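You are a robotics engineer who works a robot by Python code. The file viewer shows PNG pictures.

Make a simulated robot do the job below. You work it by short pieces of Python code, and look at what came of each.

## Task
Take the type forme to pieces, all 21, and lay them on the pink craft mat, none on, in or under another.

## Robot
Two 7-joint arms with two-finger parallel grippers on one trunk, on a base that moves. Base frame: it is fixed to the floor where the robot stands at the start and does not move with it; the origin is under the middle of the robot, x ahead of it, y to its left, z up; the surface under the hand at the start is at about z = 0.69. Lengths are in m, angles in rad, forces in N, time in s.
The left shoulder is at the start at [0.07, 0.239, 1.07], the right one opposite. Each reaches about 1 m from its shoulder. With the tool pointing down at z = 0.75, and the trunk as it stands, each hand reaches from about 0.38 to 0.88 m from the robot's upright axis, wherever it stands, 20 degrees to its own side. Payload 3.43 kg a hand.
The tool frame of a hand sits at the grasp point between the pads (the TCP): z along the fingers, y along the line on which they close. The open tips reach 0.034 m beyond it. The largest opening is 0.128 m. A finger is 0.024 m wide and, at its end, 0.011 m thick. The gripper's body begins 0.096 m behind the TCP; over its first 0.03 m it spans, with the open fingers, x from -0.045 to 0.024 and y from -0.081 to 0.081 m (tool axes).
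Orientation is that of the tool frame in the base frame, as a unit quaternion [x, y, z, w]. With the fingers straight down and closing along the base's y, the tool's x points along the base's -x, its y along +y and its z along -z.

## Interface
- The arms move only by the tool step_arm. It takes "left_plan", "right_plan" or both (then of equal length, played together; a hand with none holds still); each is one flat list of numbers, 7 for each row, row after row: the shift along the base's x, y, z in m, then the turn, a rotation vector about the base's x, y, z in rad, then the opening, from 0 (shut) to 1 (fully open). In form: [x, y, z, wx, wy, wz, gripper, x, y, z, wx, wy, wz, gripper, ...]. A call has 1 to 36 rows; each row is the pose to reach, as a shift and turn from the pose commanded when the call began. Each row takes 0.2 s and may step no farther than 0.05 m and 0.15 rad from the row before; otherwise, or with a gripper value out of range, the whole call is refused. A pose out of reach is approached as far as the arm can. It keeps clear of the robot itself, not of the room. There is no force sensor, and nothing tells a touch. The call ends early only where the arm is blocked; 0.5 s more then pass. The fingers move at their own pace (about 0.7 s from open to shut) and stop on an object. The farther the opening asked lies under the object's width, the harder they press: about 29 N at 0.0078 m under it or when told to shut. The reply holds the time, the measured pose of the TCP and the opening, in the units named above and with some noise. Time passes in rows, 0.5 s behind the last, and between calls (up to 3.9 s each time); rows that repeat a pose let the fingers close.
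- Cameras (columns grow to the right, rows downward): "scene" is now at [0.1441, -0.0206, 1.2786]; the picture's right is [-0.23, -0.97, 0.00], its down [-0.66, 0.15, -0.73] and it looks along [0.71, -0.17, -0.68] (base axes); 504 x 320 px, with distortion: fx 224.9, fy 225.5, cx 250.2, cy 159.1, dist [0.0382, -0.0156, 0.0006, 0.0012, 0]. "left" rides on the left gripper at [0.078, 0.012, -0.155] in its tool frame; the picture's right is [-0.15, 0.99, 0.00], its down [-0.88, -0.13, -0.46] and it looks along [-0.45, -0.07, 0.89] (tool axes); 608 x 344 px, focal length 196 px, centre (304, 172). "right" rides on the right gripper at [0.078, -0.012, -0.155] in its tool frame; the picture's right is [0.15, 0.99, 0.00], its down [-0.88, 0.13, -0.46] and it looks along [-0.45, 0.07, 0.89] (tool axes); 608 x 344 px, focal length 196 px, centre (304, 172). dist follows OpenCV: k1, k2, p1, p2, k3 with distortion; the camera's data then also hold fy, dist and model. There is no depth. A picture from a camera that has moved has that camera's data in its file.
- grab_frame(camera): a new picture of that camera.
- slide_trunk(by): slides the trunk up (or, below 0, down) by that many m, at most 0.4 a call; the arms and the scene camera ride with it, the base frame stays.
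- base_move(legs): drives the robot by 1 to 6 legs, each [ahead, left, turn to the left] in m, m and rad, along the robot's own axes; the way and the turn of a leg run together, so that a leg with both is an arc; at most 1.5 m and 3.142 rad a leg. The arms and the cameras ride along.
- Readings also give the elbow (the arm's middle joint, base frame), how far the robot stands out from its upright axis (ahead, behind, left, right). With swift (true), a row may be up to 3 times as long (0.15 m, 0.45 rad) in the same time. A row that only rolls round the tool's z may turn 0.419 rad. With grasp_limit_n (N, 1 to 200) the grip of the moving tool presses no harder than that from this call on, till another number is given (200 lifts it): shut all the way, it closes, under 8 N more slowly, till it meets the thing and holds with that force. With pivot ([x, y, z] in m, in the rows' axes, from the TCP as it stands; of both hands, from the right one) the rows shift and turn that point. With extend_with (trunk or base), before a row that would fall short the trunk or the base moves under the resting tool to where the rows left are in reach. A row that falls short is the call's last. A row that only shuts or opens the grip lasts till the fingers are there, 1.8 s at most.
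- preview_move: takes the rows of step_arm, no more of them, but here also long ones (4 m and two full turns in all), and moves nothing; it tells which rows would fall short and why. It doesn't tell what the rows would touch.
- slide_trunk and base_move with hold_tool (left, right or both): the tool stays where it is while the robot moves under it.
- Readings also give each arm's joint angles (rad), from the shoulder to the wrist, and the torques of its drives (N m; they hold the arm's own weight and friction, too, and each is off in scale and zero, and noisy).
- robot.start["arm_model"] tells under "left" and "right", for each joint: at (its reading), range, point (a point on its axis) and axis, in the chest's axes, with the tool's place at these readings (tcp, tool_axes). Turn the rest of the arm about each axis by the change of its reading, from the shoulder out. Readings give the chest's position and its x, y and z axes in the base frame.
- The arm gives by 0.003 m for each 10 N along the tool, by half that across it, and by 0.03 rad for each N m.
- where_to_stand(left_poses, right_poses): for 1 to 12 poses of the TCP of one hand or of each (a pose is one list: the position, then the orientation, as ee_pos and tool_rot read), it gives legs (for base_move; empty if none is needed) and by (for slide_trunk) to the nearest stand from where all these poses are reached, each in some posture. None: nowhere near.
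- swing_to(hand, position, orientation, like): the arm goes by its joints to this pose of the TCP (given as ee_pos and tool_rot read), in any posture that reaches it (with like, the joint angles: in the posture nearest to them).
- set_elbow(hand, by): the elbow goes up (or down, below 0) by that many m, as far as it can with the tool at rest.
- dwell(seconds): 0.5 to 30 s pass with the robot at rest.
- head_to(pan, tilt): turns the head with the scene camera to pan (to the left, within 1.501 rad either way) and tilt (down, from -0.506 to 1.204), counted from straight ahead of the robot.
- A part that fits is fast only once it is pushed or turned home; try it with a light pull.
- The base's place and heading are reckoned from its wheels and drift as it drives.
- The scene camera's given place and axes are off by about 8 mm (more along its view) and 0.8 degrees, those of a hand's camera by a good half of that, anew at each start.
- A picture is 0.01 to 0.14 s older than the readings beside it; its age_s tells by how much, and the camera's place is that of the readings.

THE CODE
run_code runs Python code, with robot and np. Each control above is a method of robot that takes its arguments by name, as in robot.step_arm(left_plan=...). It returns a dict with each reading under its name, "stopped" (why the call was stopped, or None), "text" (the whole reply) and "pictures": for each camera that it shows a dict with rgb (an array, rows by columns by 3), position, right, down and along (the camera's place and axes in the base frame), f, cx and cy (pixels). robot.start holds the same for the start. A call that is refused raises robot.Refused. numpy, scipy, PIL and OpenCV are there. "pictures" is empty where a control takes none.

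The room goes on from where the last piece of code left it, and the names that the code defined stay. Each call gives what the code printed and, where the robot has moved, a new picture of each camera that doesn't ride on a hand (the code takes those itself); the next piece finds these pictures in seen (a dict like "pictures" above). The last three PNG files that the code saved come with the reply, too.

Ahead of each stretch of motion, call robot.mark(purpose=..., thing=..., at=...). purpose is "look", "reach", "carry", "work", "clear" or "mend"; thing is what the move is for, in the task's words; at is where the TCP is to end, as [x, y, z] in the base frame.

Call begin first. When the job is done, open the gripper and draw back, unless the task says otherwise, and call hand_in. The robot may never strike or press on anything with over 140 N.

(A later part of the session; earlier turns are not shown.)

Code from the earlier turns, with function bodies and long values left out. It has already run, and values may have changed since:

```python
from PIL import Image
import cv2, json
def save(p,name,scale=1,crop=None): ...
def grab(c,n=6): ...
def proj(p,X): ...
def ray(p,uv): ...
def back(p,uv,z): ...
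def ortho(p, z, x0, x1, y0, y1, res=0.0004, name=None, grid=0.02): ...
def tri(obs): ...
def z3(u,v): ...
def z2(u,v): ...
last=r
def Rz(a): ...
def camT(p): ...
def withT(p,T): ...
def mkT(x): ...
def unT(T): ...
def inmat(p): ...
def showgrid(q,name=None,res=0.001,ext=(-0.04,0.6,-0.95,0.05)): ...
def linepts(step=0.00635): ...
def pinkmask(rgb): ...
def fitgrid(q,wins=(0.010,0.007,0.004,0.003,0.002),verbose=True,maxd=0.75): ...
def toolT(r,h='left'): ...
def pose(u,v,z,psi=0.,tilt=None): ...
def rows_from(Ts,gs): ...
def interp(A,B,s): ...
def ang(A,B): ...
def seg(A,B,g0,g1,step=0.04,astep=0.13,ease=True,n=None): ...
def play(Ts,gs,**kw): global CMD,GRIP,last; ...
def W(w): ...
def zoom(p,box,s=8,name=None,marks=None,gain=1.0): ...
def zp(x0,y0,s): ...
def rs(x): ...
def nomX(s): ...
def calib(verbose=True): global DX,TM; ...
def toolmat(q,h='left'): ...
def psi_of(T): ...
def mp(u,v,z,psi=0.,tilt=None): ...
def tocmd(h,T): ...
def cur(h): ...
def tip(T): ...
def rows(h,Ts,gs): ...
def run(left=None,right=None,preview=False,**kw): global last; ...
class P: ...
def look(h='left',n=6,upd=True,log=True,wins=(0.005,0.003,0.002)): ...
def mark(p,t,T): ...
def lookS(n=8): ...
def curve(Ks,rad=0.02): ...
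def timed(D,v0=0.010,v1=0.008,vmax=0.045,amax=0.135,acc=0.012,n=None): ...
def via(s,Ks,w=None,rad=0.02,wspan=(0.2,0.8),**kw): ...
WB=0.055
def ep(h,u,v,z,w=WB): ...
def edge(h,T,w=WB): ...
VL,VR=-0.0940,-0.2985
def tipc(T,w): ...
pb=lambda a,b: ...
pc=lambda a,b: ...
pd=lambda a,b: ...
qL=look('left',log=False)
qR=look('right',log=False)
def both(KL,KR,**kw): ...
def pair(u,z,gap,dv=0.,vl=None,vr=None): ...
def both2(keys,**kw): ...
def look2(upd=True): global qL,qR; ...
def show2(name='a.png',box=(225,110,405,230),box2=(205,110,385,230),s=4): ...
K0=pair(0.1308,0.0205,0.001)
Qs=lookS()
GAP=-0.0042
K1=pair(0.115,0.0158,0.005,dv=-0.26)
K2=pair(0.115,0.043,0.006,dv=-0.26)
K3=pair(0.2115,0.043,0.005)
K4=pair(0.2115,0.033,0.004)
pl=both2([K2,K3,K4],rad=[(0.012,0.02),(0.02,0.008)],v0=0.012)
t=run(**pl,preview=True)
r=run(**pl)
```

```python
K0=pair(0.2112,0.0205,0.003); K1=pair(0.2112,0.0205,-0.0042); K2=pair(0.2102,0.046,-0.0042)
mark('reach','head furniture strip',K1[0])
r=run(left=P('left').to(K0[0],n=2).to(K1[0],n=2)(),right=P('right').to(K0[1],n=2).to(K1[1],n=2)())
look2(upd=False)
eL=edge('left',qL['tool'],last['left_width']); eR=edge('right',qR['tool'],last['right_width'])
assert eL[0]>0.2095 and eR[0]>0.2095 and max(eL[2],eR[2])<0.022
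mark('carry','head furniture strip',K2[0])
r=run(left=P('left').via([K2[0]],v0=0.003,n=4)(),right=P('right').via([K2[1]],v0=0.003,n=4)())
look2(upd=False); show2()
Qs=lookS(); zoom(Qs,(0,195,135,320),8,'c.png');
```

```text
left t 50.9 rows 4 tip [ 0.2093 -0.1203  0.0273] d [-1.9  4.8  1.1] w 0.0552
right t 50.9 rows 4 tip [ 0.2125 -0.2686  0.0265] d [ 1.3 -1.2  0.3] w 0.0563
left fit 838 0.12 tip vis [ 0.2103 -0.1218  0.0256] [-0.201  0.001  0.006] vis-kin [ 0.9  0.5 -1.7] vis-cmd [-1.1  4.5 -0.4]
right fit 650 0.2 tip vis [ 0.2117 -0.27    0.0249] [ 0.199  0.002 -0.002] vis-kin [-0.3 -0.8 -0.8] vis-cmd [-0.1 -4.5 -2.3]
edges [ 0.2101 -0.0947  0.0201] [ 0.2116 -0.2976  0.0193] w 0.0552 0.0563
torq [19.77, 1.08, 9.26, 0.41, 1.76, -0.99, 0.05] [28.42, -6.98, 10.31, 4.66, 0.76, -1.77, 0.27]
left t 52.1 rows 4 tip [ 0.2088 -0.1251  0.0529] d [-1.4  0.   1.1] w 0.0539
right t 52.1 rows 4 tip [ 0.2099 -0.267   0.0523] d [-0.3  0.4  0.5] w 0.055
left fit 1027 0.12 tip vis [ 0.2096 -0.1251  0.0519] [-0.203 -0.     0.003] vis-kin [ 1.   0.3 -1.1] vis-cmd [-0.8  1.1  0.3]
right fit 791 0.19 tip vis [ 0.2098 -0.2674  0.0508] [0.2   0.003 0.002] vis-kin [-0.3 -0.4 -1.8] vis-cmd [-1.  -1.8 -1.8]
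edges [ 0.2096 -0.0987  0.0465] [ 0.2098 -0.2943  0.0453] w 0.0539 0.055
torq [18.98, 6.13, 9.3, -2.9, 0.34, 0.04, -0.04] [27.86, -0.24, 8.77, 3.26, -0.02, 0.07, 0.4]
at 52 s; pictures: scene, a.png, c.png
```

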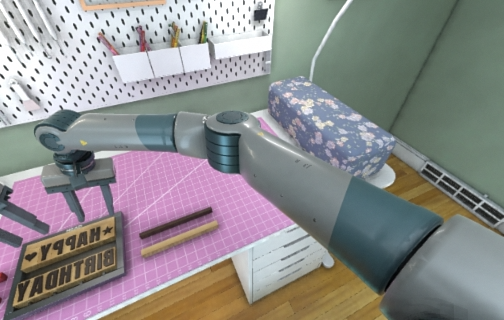

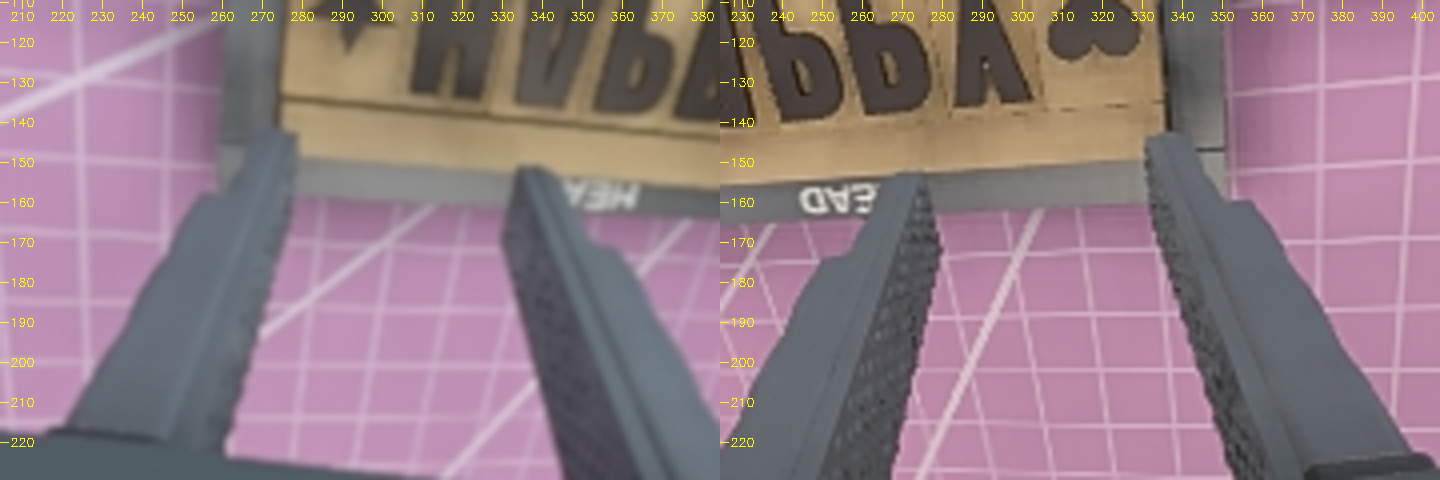

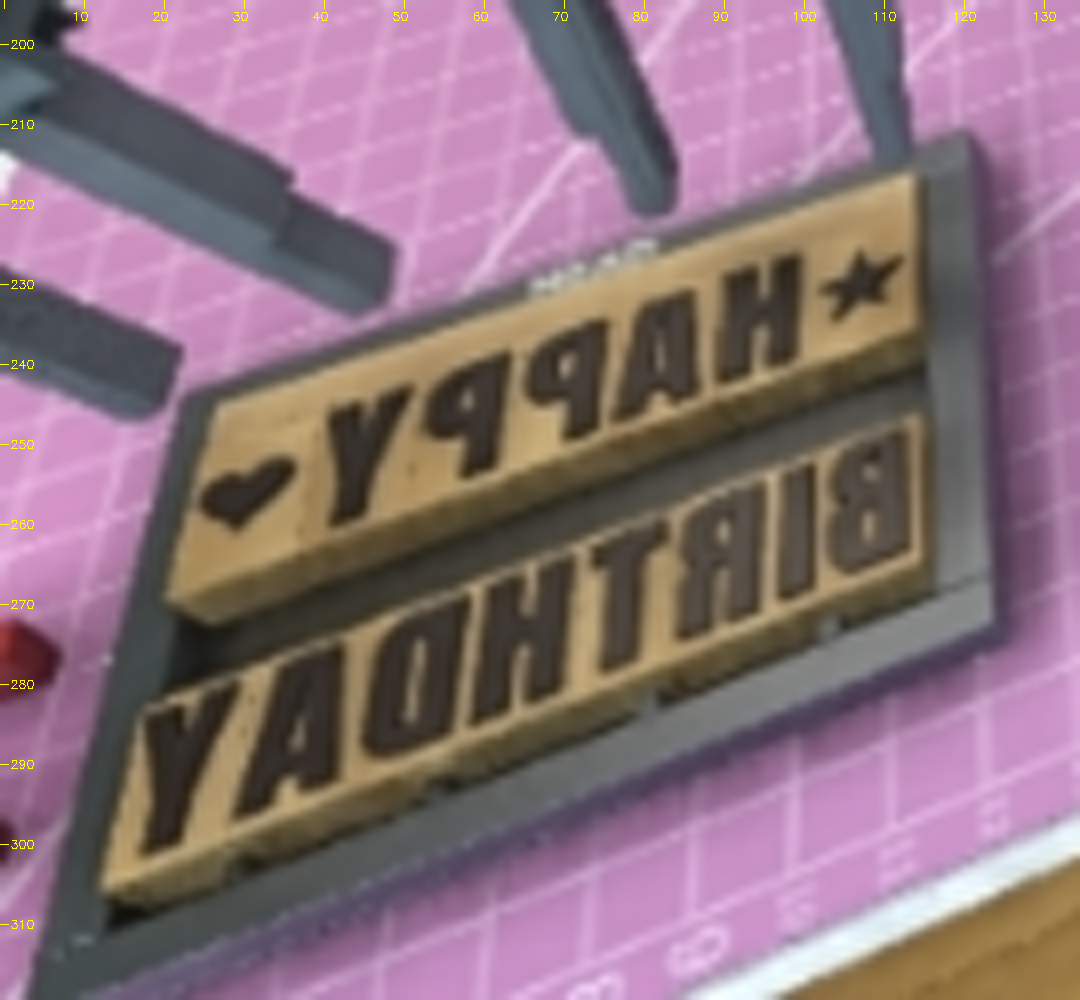

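```python
Image.fromarray(np.hstack([ortho(qL,0.0255,0.03,0.25,-0.2,-0.07,res=0.0002,grid=0.01),ortho(qR,0.0255,0.03,0.25,-0.32,-0.19,res=0.0002,grid=0.01)])).save('b.png')
ortho(Qs,0.0255,0.02,0.24,-0.33,-0.05,res=0.00025,name='c.png',grid=0.01);
zoom(qL,(200,85,365,175),8,'a.png',gain=1.3);
```

```text
at 52 s; pictures: b.png, c.png, a.png
```

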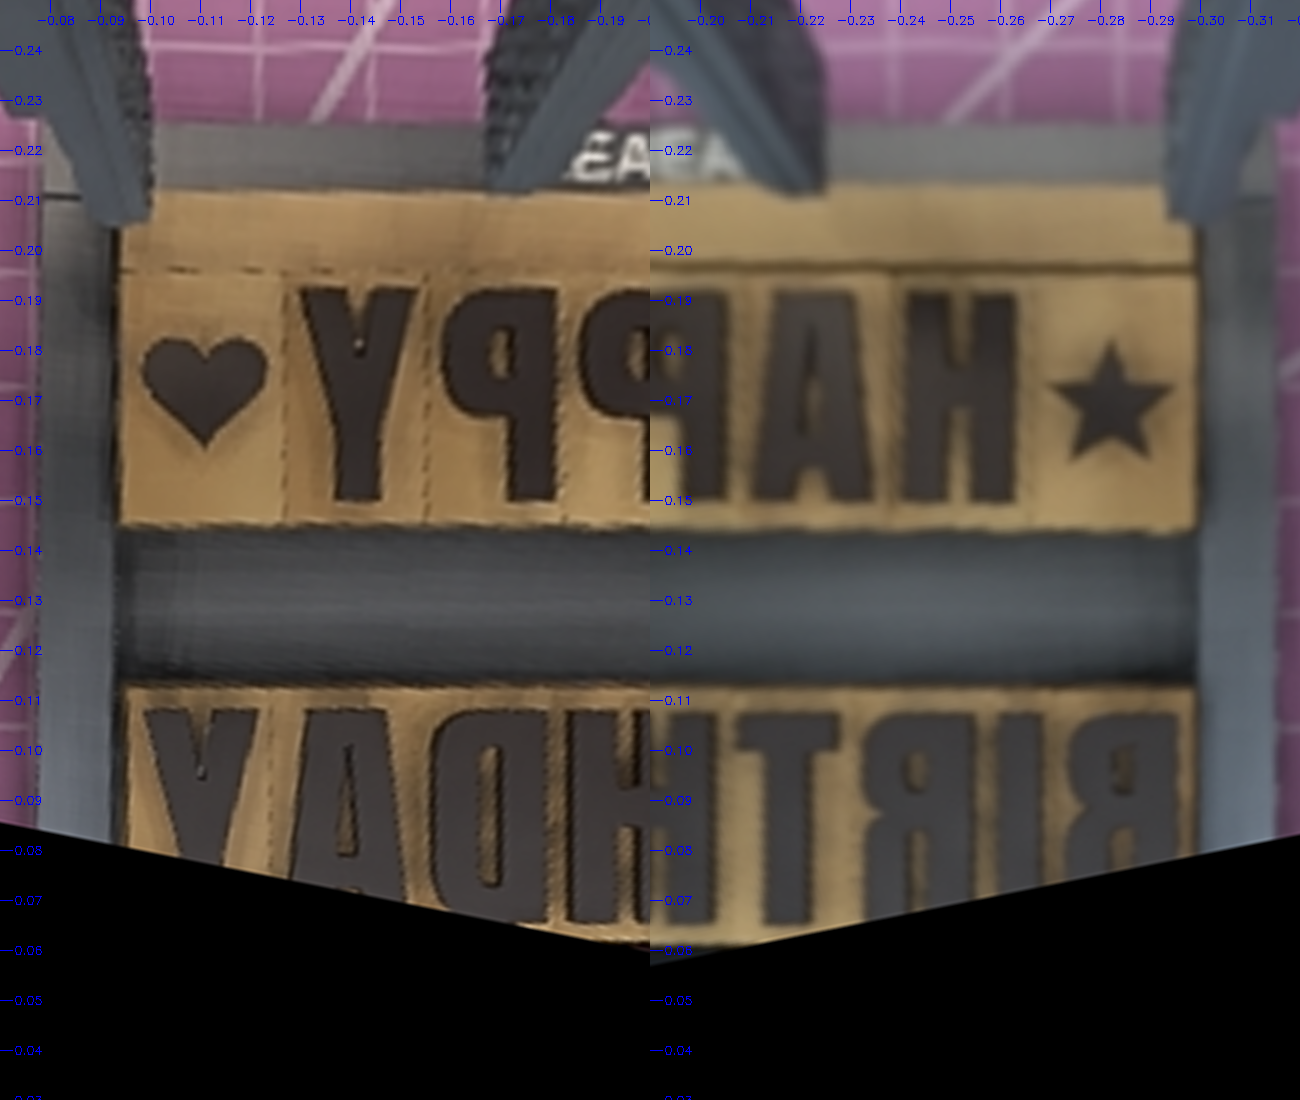

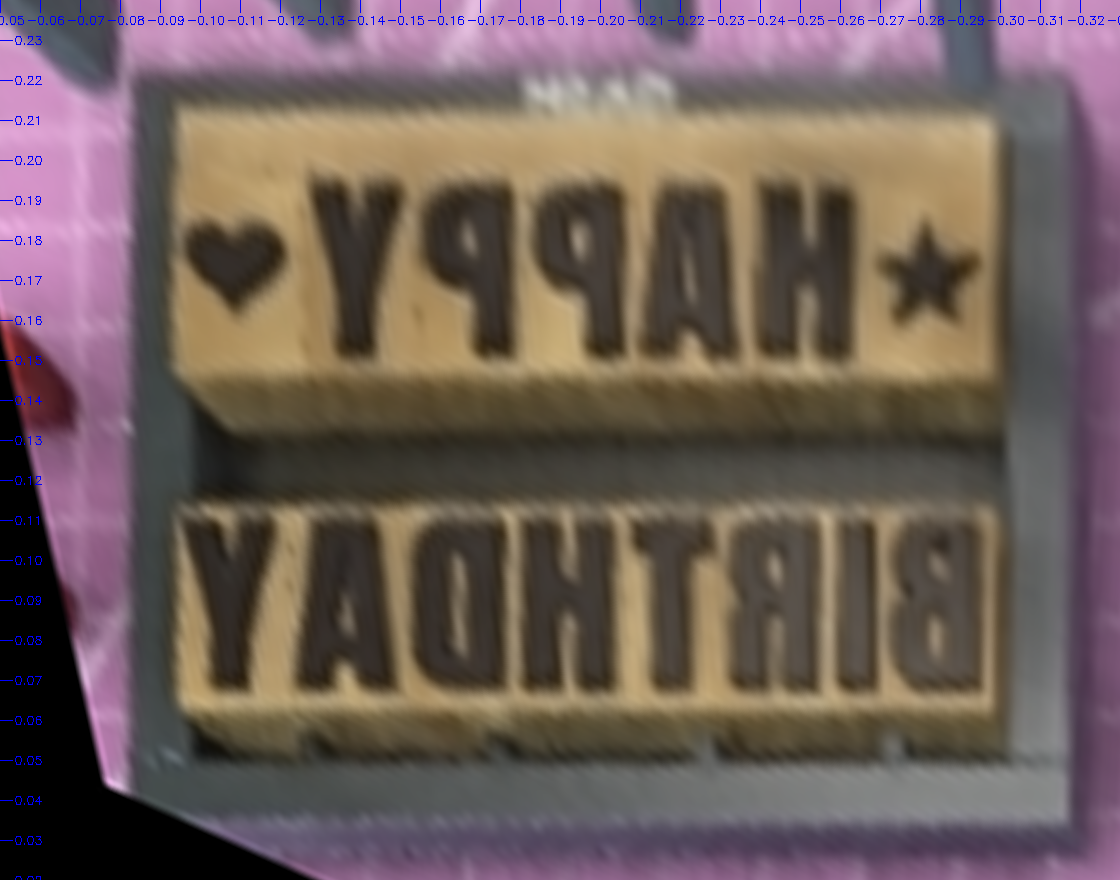

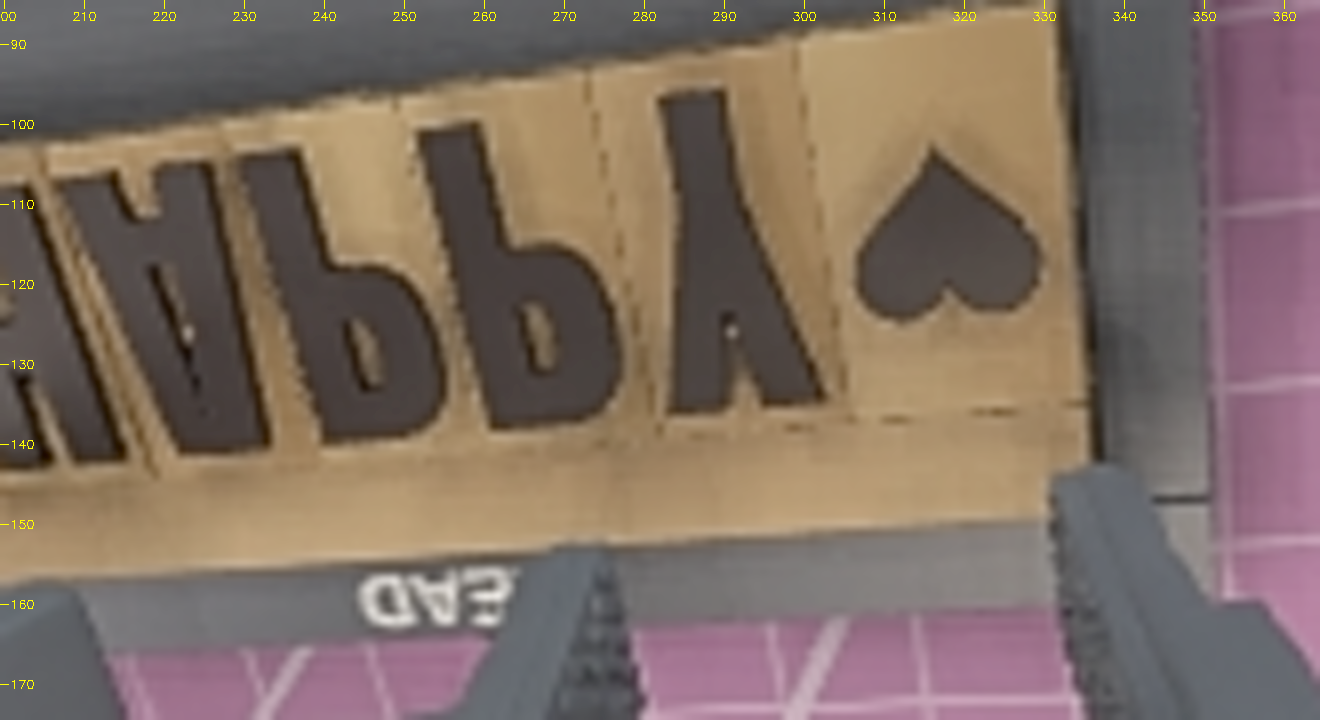

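```python
look2()
K=pair(0.170,0.038,0.004); K0=pair(0.170,0.0208,0.0035); K1=pair(0.170,0.0210,-0.004)
mark('mend','HAPPY line of type',K1[0])
pl=both2([K,K0],rad=[(0.012,0.008)],v0=0.01,v1=0.004)
r=run(**pl)
r=run(left=P('left').to(K1[0],n=2)(),right=P('right').to(K1[1],n=2)())
look2(upd=False); show2('b.png')
uL=edge('left',qL['tool'])[0]; uR=edge('right',qR['tool'])[0]
K2=pair(0.1550,0.0212,-0.004)
mark('work','HAPPY line of type',K2[0])
r=run(left=P('left').to(K2[0],n=3)(),right=P('right').to(K2[1],n=3)())
look2(upd=False)
Image.fromarray(np.hstack([ortho(qL,0.0255,0.05,0.24,-0.2,-0.07,res=0.0002,grid=0.01),ortho(qR,0.0255,0.05,0.24,-0.32,-0.19,res=0.0002,grid=0.01)])).save('a.png')
```

```text
left fit 1035 0.12 tip vis [ 0.2096 -0.1251  0.0519] [-0.203 -0.     0.003] vis-kin [ 1.   0.3 -1.1] vis-cmd [-0.8  1.1  0.3]
right fit 791 0.19 tip vis [ 0.2098 -0.2674  0.0508] [0.2   0.003 0.002] vis-kin [-0.3 -0.4 -1.8] vis-cmd [-1.  -1.8 -1.8]
edges [ 0.2096 -0.0987  0.0465] [ 0.2099 -0.2943  0.0453] w 0.0539 0.055
torq [18.98, 6.13, 9.3, -2.9, 0.34, 0.04, -0.04] [27.86, -0.24, 8.77, 3.26, -0.02, 0.07, 0.4]
left t 53.4 rows 5 tip [ 0.1702 -0.1184  0.0264] d [ 0.2 -1.  -0.1] w 0.0539
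right t 53.4 rows 5 tip [ 0.171  -0.2739  0.0287] d [1.  1.2 2.1] w 0.055
left t 54.4 rows 2 tip [ 0.17   -0.122   0.0266] d [ 0.   2.9 -0.2] w 0.0549
right t 54.4 rows 2 tip [ 0.1715 -0.2682  0.028 ] d [ 1.5 -0.6  1.3] w 0.0562
left fit 799 0.13 tip vis [ 0.1703 -0.1228  0.0258] [-0.201  0.001  0.006] vis-kin [-0.3  0.1 -2.4] vis-cmd [-0.5  3.2 -0.6]
right fit 598 0.21 tip vis [ 0.1712 -0.2692  0.0266] [ 0.205 -0.    -0.   ] vis-kin [ 0.4  0.  -1.1] vis-cmd [ 0.3 -3.5 -2. ]
edges [ 0.1702 -0.0959  0.0203] [ 0.1712 -0.2968  0.0208] w 0.0549 0.0562
torq [16.7, 3.58, 9.5, 0.19, 1.3, -0.86, 0.04] [27.93, -5.98, 10.52, 3.66, 0.24, -1.28, 0.38]
left t 55.3 rows 3 tip [ 0.1564 -0.1224  0.027 ] d [1.4 2.5 0. ] w 0.0556
right t 55.3 rows 3 tip [ 0.157  -0.2679  0.0275] d [ 2.  -0.3  0.5] w 0.0563
left fit 802 0.13 tip vis [ 0.1563 -0.1225  0.026 ] [-0.205 -0.003 -0.   ] vis-kin [-1.1  0.3 -1.4] vis-cmd [ 0.5  3.6 -0.6]
right fit 590 0.19 tip vis [ 0.1572 -0.2685  0.0269] [ 0.203 -0.003 -0.   ] vis-kin [-0.1 -0.4 -2.1] vis-cmd [ 1.2 -2.7 -1.9]
edges [ 0.1564 -0.0952  0.0203] [ 0.1571 -0.2961  0.0212] w 0.0556 0.0563
torq [16.25, 3.37, 9.51, 0.81, 1.53, -1.03, 0.02] [27.17, -6.05, 11.45, 4.0, 0.47, -1.64, 0.26]
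at 55 s; pictures: scene, b.png, a.png
```

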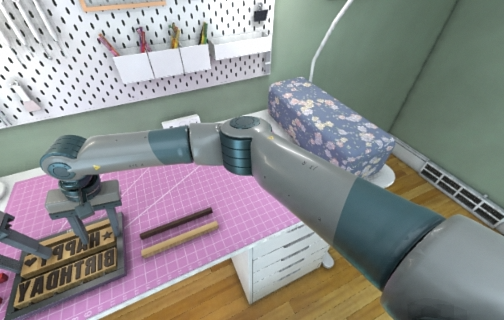

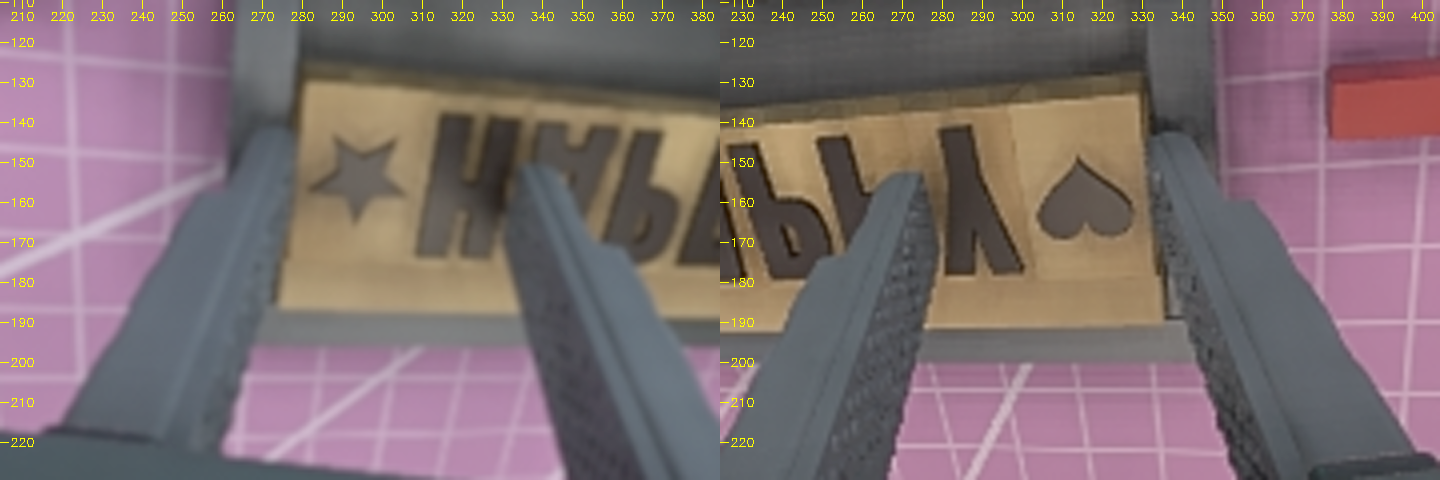

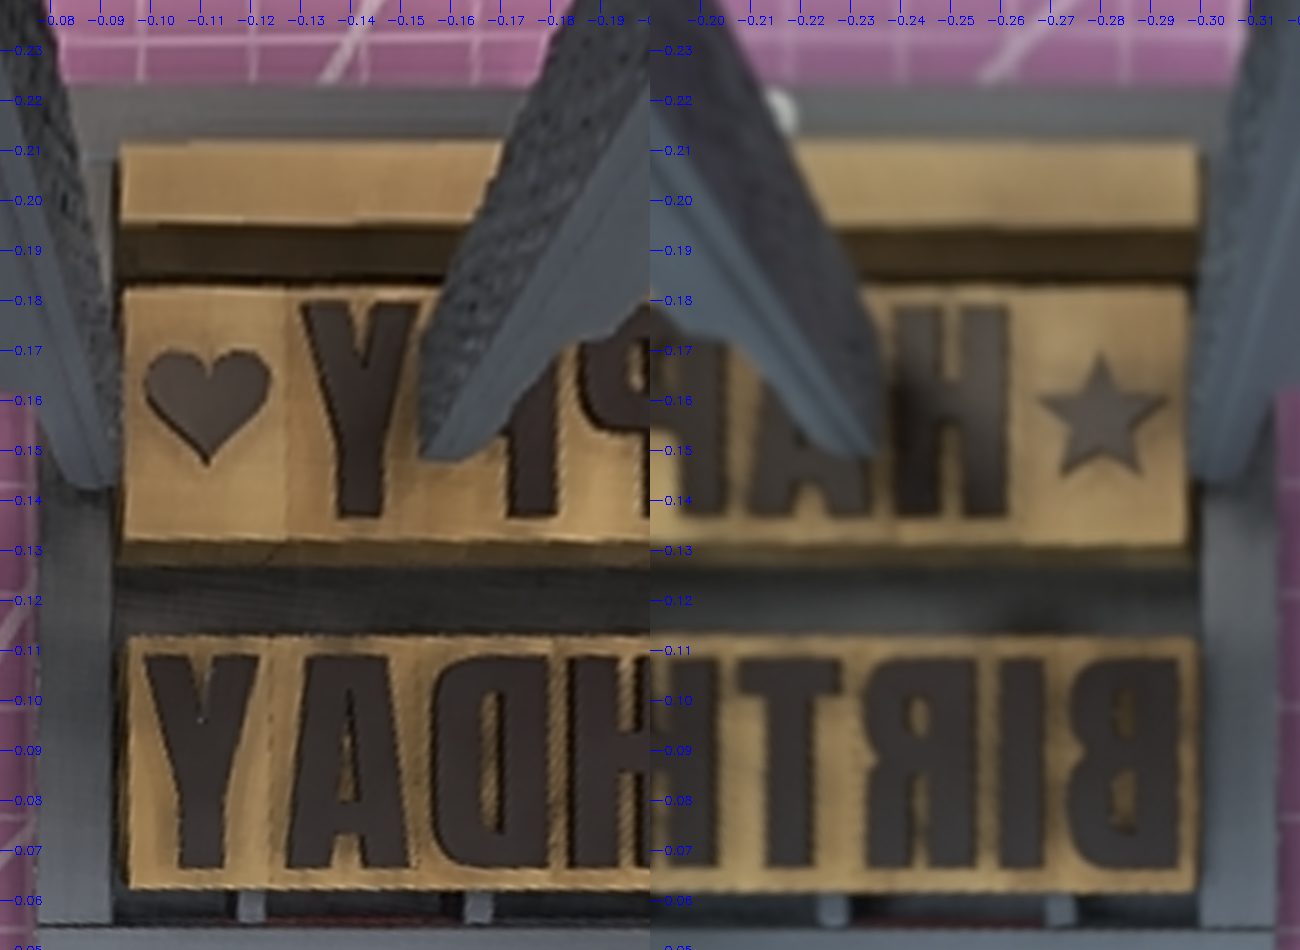

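```python
K2=pair(0.1525,0.0212,-0.004); K3=pair(0.1535,0.0222,0.005)
r=run(left=P('left').to(K2[0],n=1).grip(WB,1)(),right=P('right').to(K2[1],n=1).grip(WB,1)())
mark('clear','HAPPY line of type',K3[0])
r=run(left=P('left').to(K3[0],n=2)(),right=P('right').to(K3[1],n=2)())
look2()
Image.fromarray(np.hstack([ortho(qL,0.0255,0.05,0.24,-0.2,-0.07,res=0.0002,grid=0.01),ortho(qR,0.0255,0.05,0.24,-0.32,-0.19,res=0.0002,grid=0.01)])).save('a.png')
print(last['text'])
```

```text
left t 55.9 rows 2 tip [ 0.1544 -0.122   0.0268] d [ 1.9  2.8 -0.2] w 0.0555
right t 55.9 rows 2 tip [ 0.1548 -0.2681  0.0282] d [ 2.3 -0.5  1.2] w 0.0561
left t 56.8 rows 2 tip [ 0.1539 -0.1148  0.028 ] d [0.4 1.1 0.1] w 0.0542
right t 56.8 rows 2 tip [ 0.153  -0.2742  0.0285] d [-0.5  2.4  0.6] w 0.055
left fit 828 0.13 tip vis [ 0.1535 -0.1153  0.027 ] [-0.215 -0.002 -0.003] vis-kin [ 0.5 -1.  -1.8] vis-cmd [-0.8  1.7 -0.6]
right fit 605 0.18 tip vis [ 0.1539 -0.2754  0.0271] [ 0.214 -0.002  0.001] vis-kin [-0.4 -0.1 -2.3] vis-cmd [-0.6 -0.6 -2.7]
edges [ 0.1536 -0.0888  0.0212] [ 0.1539 -0.3023  0.0212] w 0.0542 0.055
torq [16.24, 7.7, 8.49, -2.17, 0.31, 0.09, -0.04] [27.66, -1.52, 9.7, 2.75, -0.08, 0.09, 0.35]
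t: 56.8
left_ee_pos: [0.7342, 0.1222, 0.7544]
left_tool_rot: [0.094, 0.99, -0.106, -0.01]
left_width: 0.0542
left_joint angles: [1.299, 1.414, -1.511, 1.984, -1.539, 1.246, -2.405]
left_joint torques: [16.24, 7.7, 8.49, -2.17, 0.31, 0.09, -0.04]
left_elbow: [0.5242, 0.4219, 1.0543]
right_ee_pos: [0.7011, -0.0485, 0.7549]
right_tool_rot: [0.092, 0.99, 0.107, 0.011]
right_width: 0.055
right_joint angles: [1.368, -0.251, -1.557, 1.276, -1.726, 1.361, -1.826]
right_joint torques: [27.66, -1.52, 9.7, 2.75, -0.08, 0.09, 0.35]
right_elbow: [0.5196, -0.393, 0.9939]
left joints allow a turn about the tool's z of: [0.524, -5.411]
right joints allow a turn about the tool's z of: [4.887, -1.047]
trunk travel left (down, up): [-0.554, 0.386]
robot x, y, heading: [0.1212, -0.1205, -0.386]
stands out: [0.572, 0.299, 0.733, 0.309]
chest position: [0.1273, -0.121, 1.0753]
chest axes: [[0.9264, -0.3766, -0.0036], [0.3766, 0.9264, -0.0029], [0.0044, 0.0013, 1.0]]
head pan, tilt: [-0.229, 0.744]
at 57 s; pictures: scene, a.png
```

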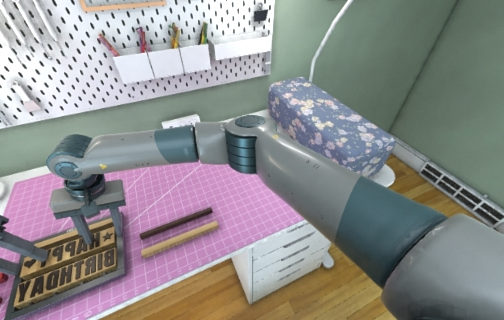

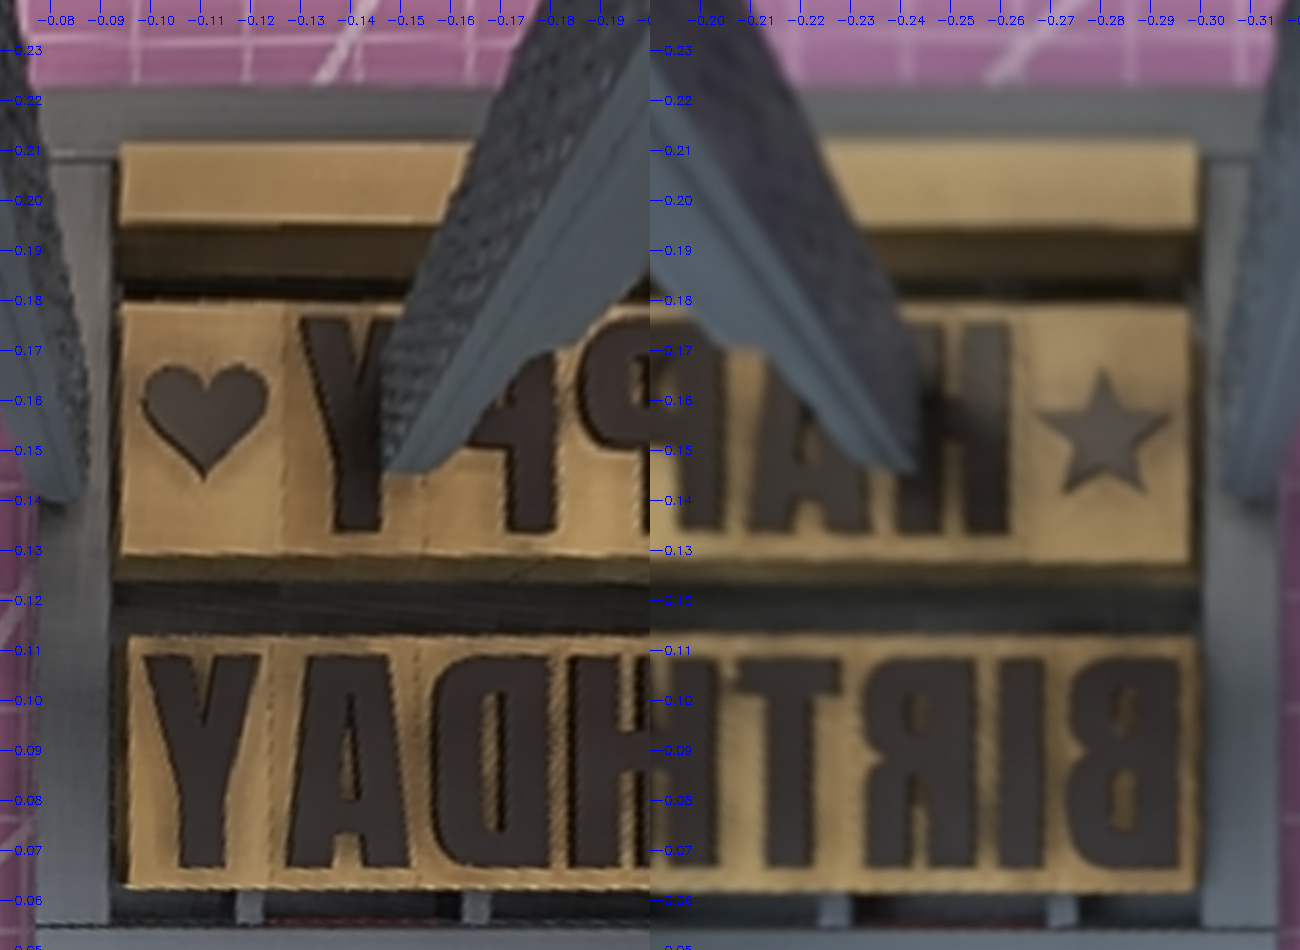

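```python
PS=np.pi/2
BR=mp(0.10,-0.78,0.24,psi=-0.2)
pr=P('right').via([ep('right',0.154,VR-0.008,0.075),BR],w=0.128,rad=[(0.03,0.08)],v0=0.015,v1=0.012,wspan=(0.3,0.9))
n=len(pr.T)+1
pr=P('right').via([ep('right',0.154,VR-0.008,0.075),BR],w=0.128,rad=[(0.03,0.08)],v0=0.015,v1=0.012,wspan=(0.3,0.9),n=n)
BL=mp(0.2035,-0.1962,0.038,psi=PS)
pl=P('left').via([ep('left',0.154,VL+0.006,0.058),mp(0.2035,-0.1962,0.060,psi=PS),BL],w=0.0215,rad=[(0.015,0.01),(0.01,0.014)],n=n,amax=0.14)
print(n,max(ang(a,b) for a,b in zip(pl.T[:-1],pl.T[1:])),max(np.linalg.norm(a[:3,3]-b[:3,3]) for a,b in zip(pr.T[:-1],pr.T[1:])))
for a,b in zip(pl.T,pr.T): print(tip(a).round(3),psi_of(a).round(2),tip(b).round(3))
t=run(left=pl(),right=pr(),preview=True)
```

```text
17 0.1326379184178088 0.041244018812235356
[ 0.154 -0.115  0.04 ] [-0.21 -0.   -0.  ] [ 0.154 -0.277  0.044]
[ 0.155 -0.116  0.058] [-0.21 -0.    0.02] [ 0.153 -0.283  0.065]
[ 0.157 -0.12   0.063] [-0.2 -0.   0.1] [ 0.151 -0.305  0.084]
[ 0.161 -0.125  0.063] [-0.19  0.    0.2 ] [ 0.148 -0.337  0.098]
[ 0.165 -0.131  0.063] [-0.17  0.    0.32] [ 0.144 -0.376  0.111]
[ 0.169 -0.138  0.063] [-0.16  0.    0.45] [ 0.14  -0.415  0.124]
[ 0.174 -0.145  0.062] [-0.14  0.    0.58] [ 0.135 -0.455  0.136]
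[ 0.178 -0.152  0.062] [-0.13  0.    0.71] [ 0.131 -0.494  0.149]
[ 0.182 -0.159  0.062] [-0.11  0.    0.85] [ 0.127 -0.534  0.161]
[ 0.186 -0.165  0.061] [-0.09  0.    0.98] [ 0.122 -0.574  0.174]
[ 0.19  -0.172  0.061] [-0.07  0.    1.11] [ 0.118 -0.613  0.187]
[ 0.194 -0.179  0.061] [-0.05  0.    1.24] [ 0.114 -0.653  0.199]
[ 0.197 -0.185  0.06 ] [-0.04  0.    1.35] [ 0.11  -0.69   0.211]
[ 0.2  -0.19  0.06] [-0.02  0.    1.45] [ 0.106 -0.721  0.221]
[ 0.202 -0.193  0.058] [-0.01  0.    1.52] [ 0.104 -0.746  0.229]
[ 0.203 -0.196  0.049] [-0.    0.    1.57] [ 0.102 -0.765  0.235]
[ 0.204 -0.196  0.038] [0.   0.   1.57] [ 0.1  -0.78  0.24]
every row is in reach
at 57 s; pictures: scene
```

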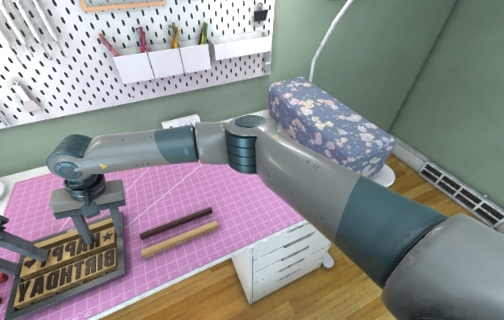

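```python
mark('reach','head furniture strip',BL)
r=run(left=pl(),right=pr())
q=look(log=False); save(q,'l.png',2)
def over(q,box,z=0.0255,res=0.0002,name='a.png',w=None,T=None):
    "ortho picture with the finger footprints drawn in"
    x0,x1,y0,y1=box; im=ortho(q,z,x0,x1,y0,y1,res=res,grid=0.01).copy()
    T=q['tool'] if T is None else T; w=last['left_width'] if w is None else w
    for s in (-1,1):
        c=np.array([(T@np.array([x,s*y,0.034,1]))[:3] for x,y in ((-.012,w/2),(.012,w/2),(.012,w/2+.011),(-.012,w/2+.011))])
        cv2.polylines(im,[np.round(np.stack([(y1-c[:,1])/res,(x1-c[:,0])/res],1)).astype(np.int32)],True,(0,255,0),1)
    if name: Image.fromarray(im).save(name)
    return im
over(q,(0.05,0.24,-0.32,-0.07));
```

```text
left t 61.0 rows 17 tip [ 0.2037 -0.1967  0.0402] d [ 0.2 -0.5  2.2] w 0.0215
right t 61.0 rows 17 tip [ 0.0998 -0.7821  0.243 ] d [-0.2 -2.1  3. ] w 0.126
left fit 697 0.13 tip vis [ 0.2018 -0.1963  0.0385] [8.000e-03 1.000e-03 1.571e+00] vis-kin [-2.  -1.2 -1.1] vis-cmd [-2.4  1.6 -0.1]
at 61 s; pictures: scene, l.png, a.png
```

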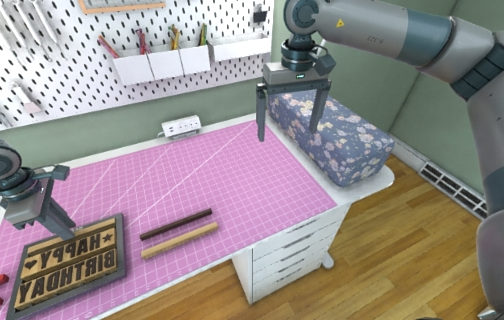

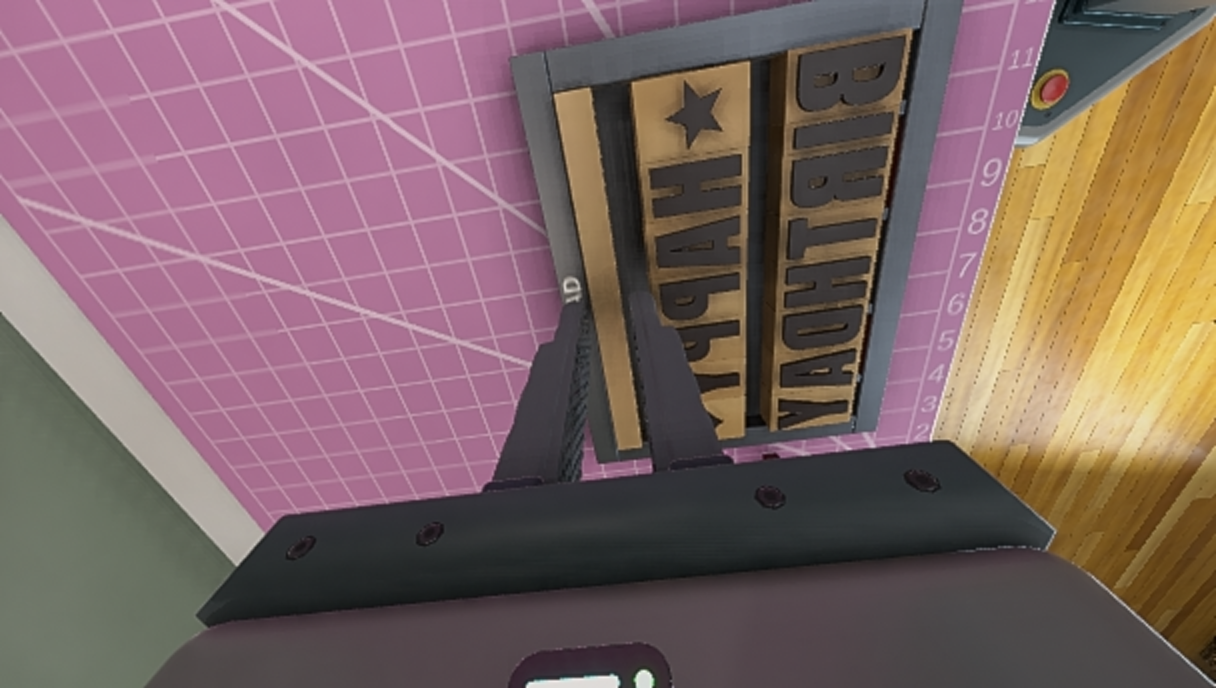

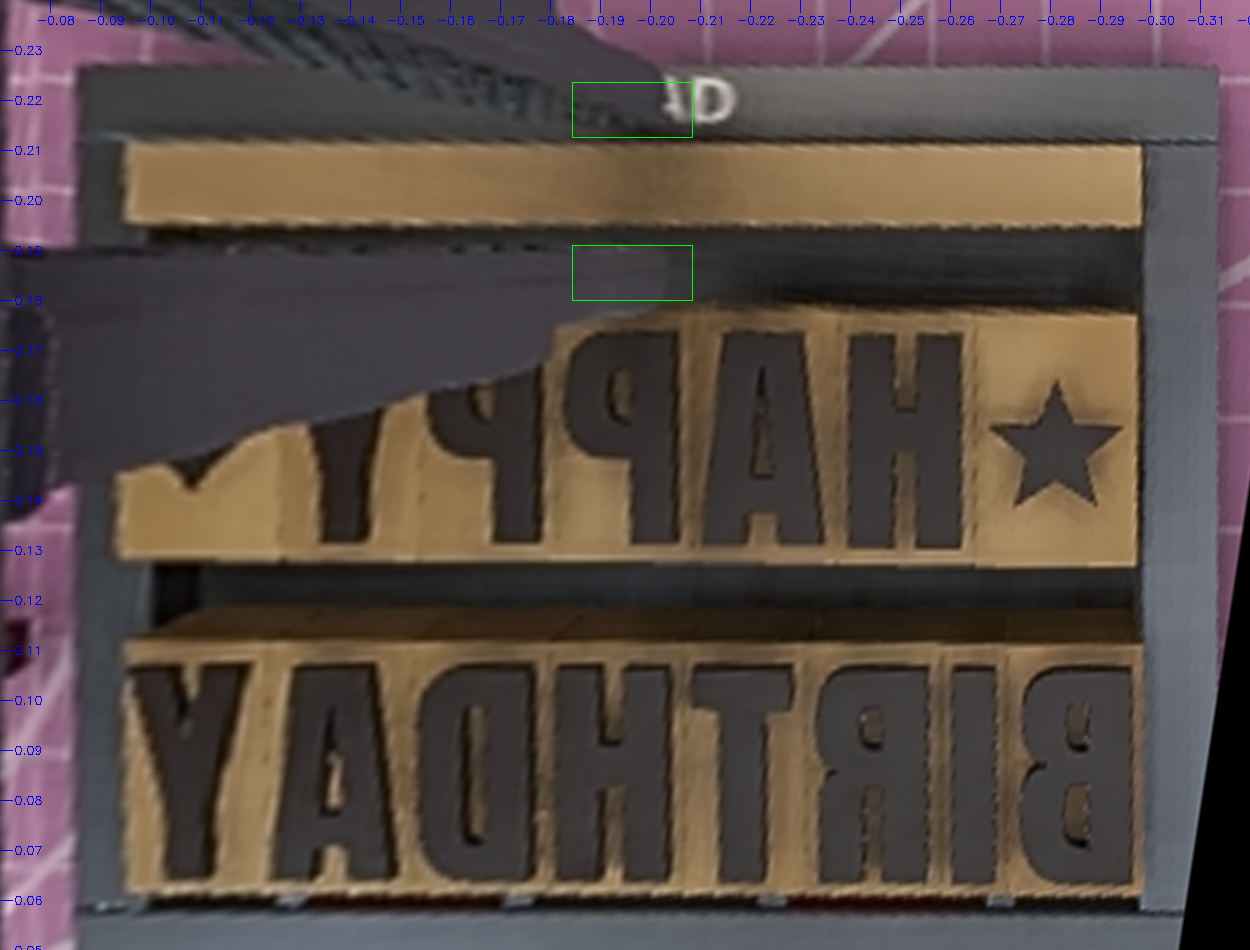

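```python
B=mp(0.2030,-0.1962,0.0194,psi=PS)
mark('reach','head furniture strip',B)
r=run(left=P('left').to(B,n=3)())
q=look(log=False,upd=False); assert tip(q['tool'])[2]<0.0212
r=run(left=P('left').grip(0.0)()); assert r['left_width']>0.013
B=mp(0.2005,-0.1962,0.046,psi=PS)
mark('carry','head furniture strip',B)
r=run(left=P('left').via([B],v0=0.003,n=4)())
q=look(log=False,upd=False); save(q,'l.png',2); print(r['left_joint torques'])
```

```text
left t 62.1 rows 3 tip [ 0.2033 -0.1973  0.0203] d [ 0.3 -1.1  0.9] w 0.0215
left fit 642 0.14 tip vis [ 0.2032 -0.1966  0.0196] [ 1.000e-03 -1.000e-03  1.571e+00] vis-kin [-1.8 -1.  -1.8] vis-cmd [-2.2  1.2  0. ]
left t 62.6 rows 1 tip [ 0.2029 -0.1974  0.0203] d [-0.1 -1.2  0.9] w 0.0147
left t 63.8 rows 4 tip [ 0.2019 -0.1959  0.0474] d [1.4 0.3 1.4] w 0.0147
left fit 744 0.13 tip vis [ 0.201  -0.1957  0.0446] [-1.000e-03 -1.000e-03  1.571e+00] vis-kin [-0.9 -0.8 -3.2] vis-cmd [-2.   2.1 -1.5]
[23.7, 5.31, 9.14, -2.32, 0.19, 0.29, -0.08]
at 64 s; pictures: scene, l.png
```

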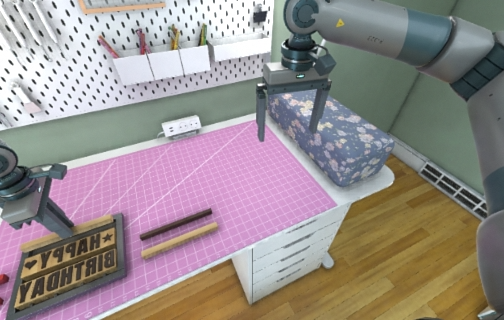

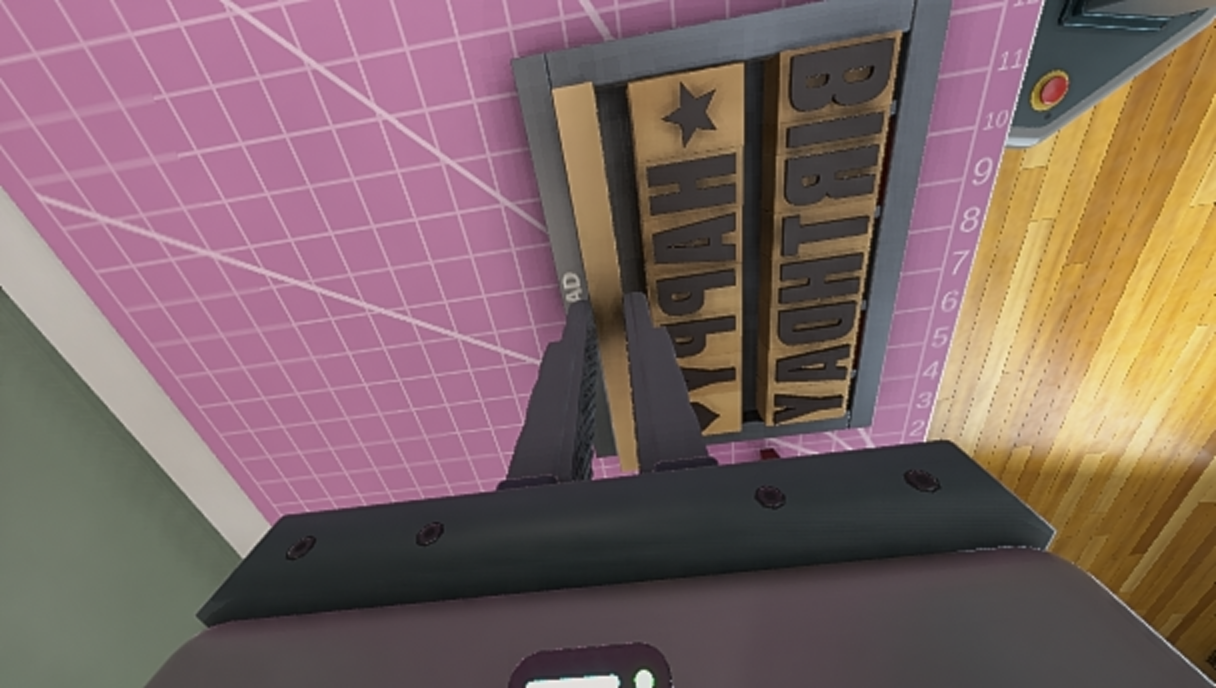

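```python
B=mp(0.180,-0.458,0.0147,psi=PS)
mark('carry','head furniture strip',B)
pl=P('left').via([mp(0.199,-0.23,0.052,psi=PS),mp(0.180,-0.458,0.052,psi=PS),B],rad=[0.012,(0.025,0.018)],v0=0.008,v1=0.002,vmax=0.035)
t=run(left=pl(),preview=True); assert 'every row' in t
r=run(left=pl())
q=look(log=False,upd=False); print(r['left_joint torques'])
assert tip(q['tool'])[2]<0.017
mark('clear','head furniture strip',B)
r=run(left=P('left').grip(0.027)())
U2=0.1528; W2=0.0555
H=mp(U2,-0.2815,0.036,psi=PS)
mark('reach','star block',mp(U2,-0.2815,0.015,psi=PS))
r=run(left=P('left').via([mp(0.180,-0.458,0.052,psi=PS),mp(U2,-0.2815,0.052,psi=PS),H],w=W2,rad=[(0.016,0.025),(0.025,0.012)],v0=0.012,v1=0.005,wspan=(0.2,0.6))())
q=look(log=False); over(q,(0.05,0.24,-0.32,-0.07),z=0.026);
```

```text
every row is in reach
left t 66.9 rows 12 tip [ 0.1802 -0.4599  0.0179] d [ 0.2 -1.9  3.2] w 0.0147
left fit 851 0.21 tip vis [ 0.1801 -0.4599  0.0156] [ 3.000e-03 -1.000e-03  1.572e+00] vis-kin [-1.6 -1.5 -2.4] vis-cmd [-2.3 -0.3  0.8]
[30.14, 2.47, 9.09, -1.11, 0.19, 0.23, -0.03]
left t 67.5 rows 1 tip [ 0.1812 -0.457   0.0183] d [1.2 1.  3.6] w 0.0269
left t 69.9 rows 9 tip [ 0.1535 -0.2804  0.038 ] d [0.7 1.1 2. ] w 0.056
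left fit 795 0.15 tip vis [ 0.1537 -0.2809  0.0363] [-2.000e-03 -1.000e-03  1.571e+00] vis-kin [-1.9 -1.6 -2.7] vis-cmd [-1.5  2.2  0.1]
at 70 s; pictures: scene, a.png
```

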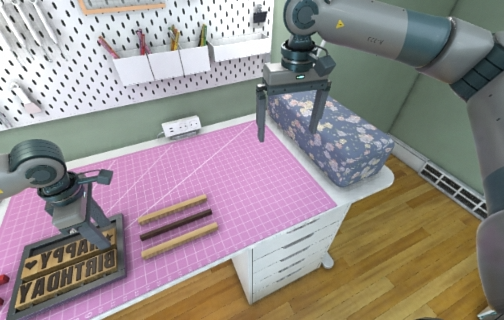

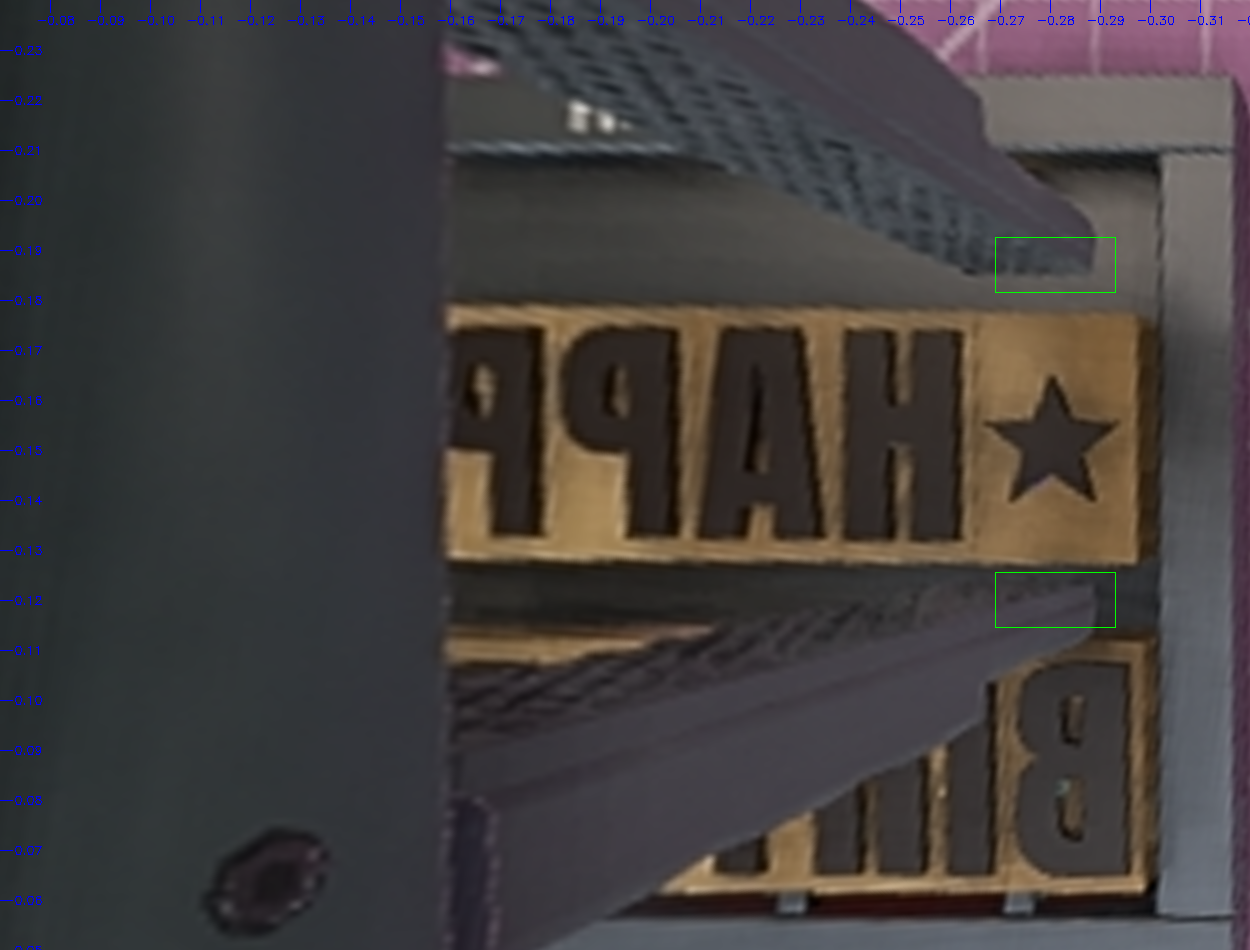

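```python
FLOOR=0.0047
def pick(name,u,v,z,dv=-0.001):
    B=mp(u,v,z,psi=PS); mark('reach',name,B)
    r=run(left=P('left').to(B,n=3)())
    q=look(log=False,upd=False); zt=tip(q['tool'])[2]
    assert zt<z+0.0025,'blocked on the way down'
    r=run(left=P('left').grip(0.0)()); assert 0.046<r['left_width']<0.052,'odd width'
    return zt
def carry(name,u,v,zt,ud,vd,dv=-0.001,hz=0.034):
    h=zt-FLOOR+hz
    B=mp(ud,vd,zt-FLOOR-0.0003,psi=PS); mark('carry',name,B)
    r=run(left=P('left').via([mp(u,v+dv,h,psi=PS),mp(ud,vd,h,psi=PS),B],rad=[(0.008,0.02),(0.025,0.014)],v0=0.006,v1=0.002,vmax=0.04)())
    q=look(log=False,upd=False); assert 0.046<r['left_width']<0.052,'lost'
    return q
def release(name,w=0.061):
    mark('clear',name,cur('left')); return run(left=P('left').grip(w)())
def goto(name,u,v,w,z=0.036,zg=0.016):
    c=tip(cur('left')); mark('reach',name,mp(u,v,zg,psi=PS))
    r=run(left=P('left').via([mp(c[0],c[1],0.046,psi=PS),mp(u,v,0.046,psi=PS),mp(u,v,z,psi=PS)],w=w,rad=[(0.014,0.025),(0.025,0.009)],v0=0.012,v1=0.005,wspan=(0.3,0.6))())
    return look(log=False)
zt=pick('star block',U2,-0.2812,0.016)
q=carry('star block',U2,-0.2812,zt,0.358,-0.345,dv=0.0)
save(q,'l.png',2)
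```

```text
left t 70.9 rows 3 tip [ 0.1532 -0.2823  0.0185] d [ 0.4 -1.1  2.5] w 0.056
left fit 725 0.15 tip vis [ 0.1533 -0.2826  0.017 ] [-0.002 -0.002  1.571] vis-kin [-1.8 -1.3 -1.5] vis-cmd [-1.   0.8  1.2]
left t 71.9 rows 1 tip [ 0.1535 -0.2827  0.019 ] d [ 0.7 -1.5  3. ] w 0.0487
left t 74.8 rows 12 tip [ 0.3592 -0.346   0.0127] d [ 1.2 -1.   0.6] w 0.0487
left fit 520 0.18 tip vis [ 0.3585 -0.3471  0.0115] [ 0.003 -0.004  1.57 ] vis-kin [-0.8 -2.2 -1.6] vis-cmd [-1.1  0.  -0.4]
at 75 s; pictures: scene, l.png
```

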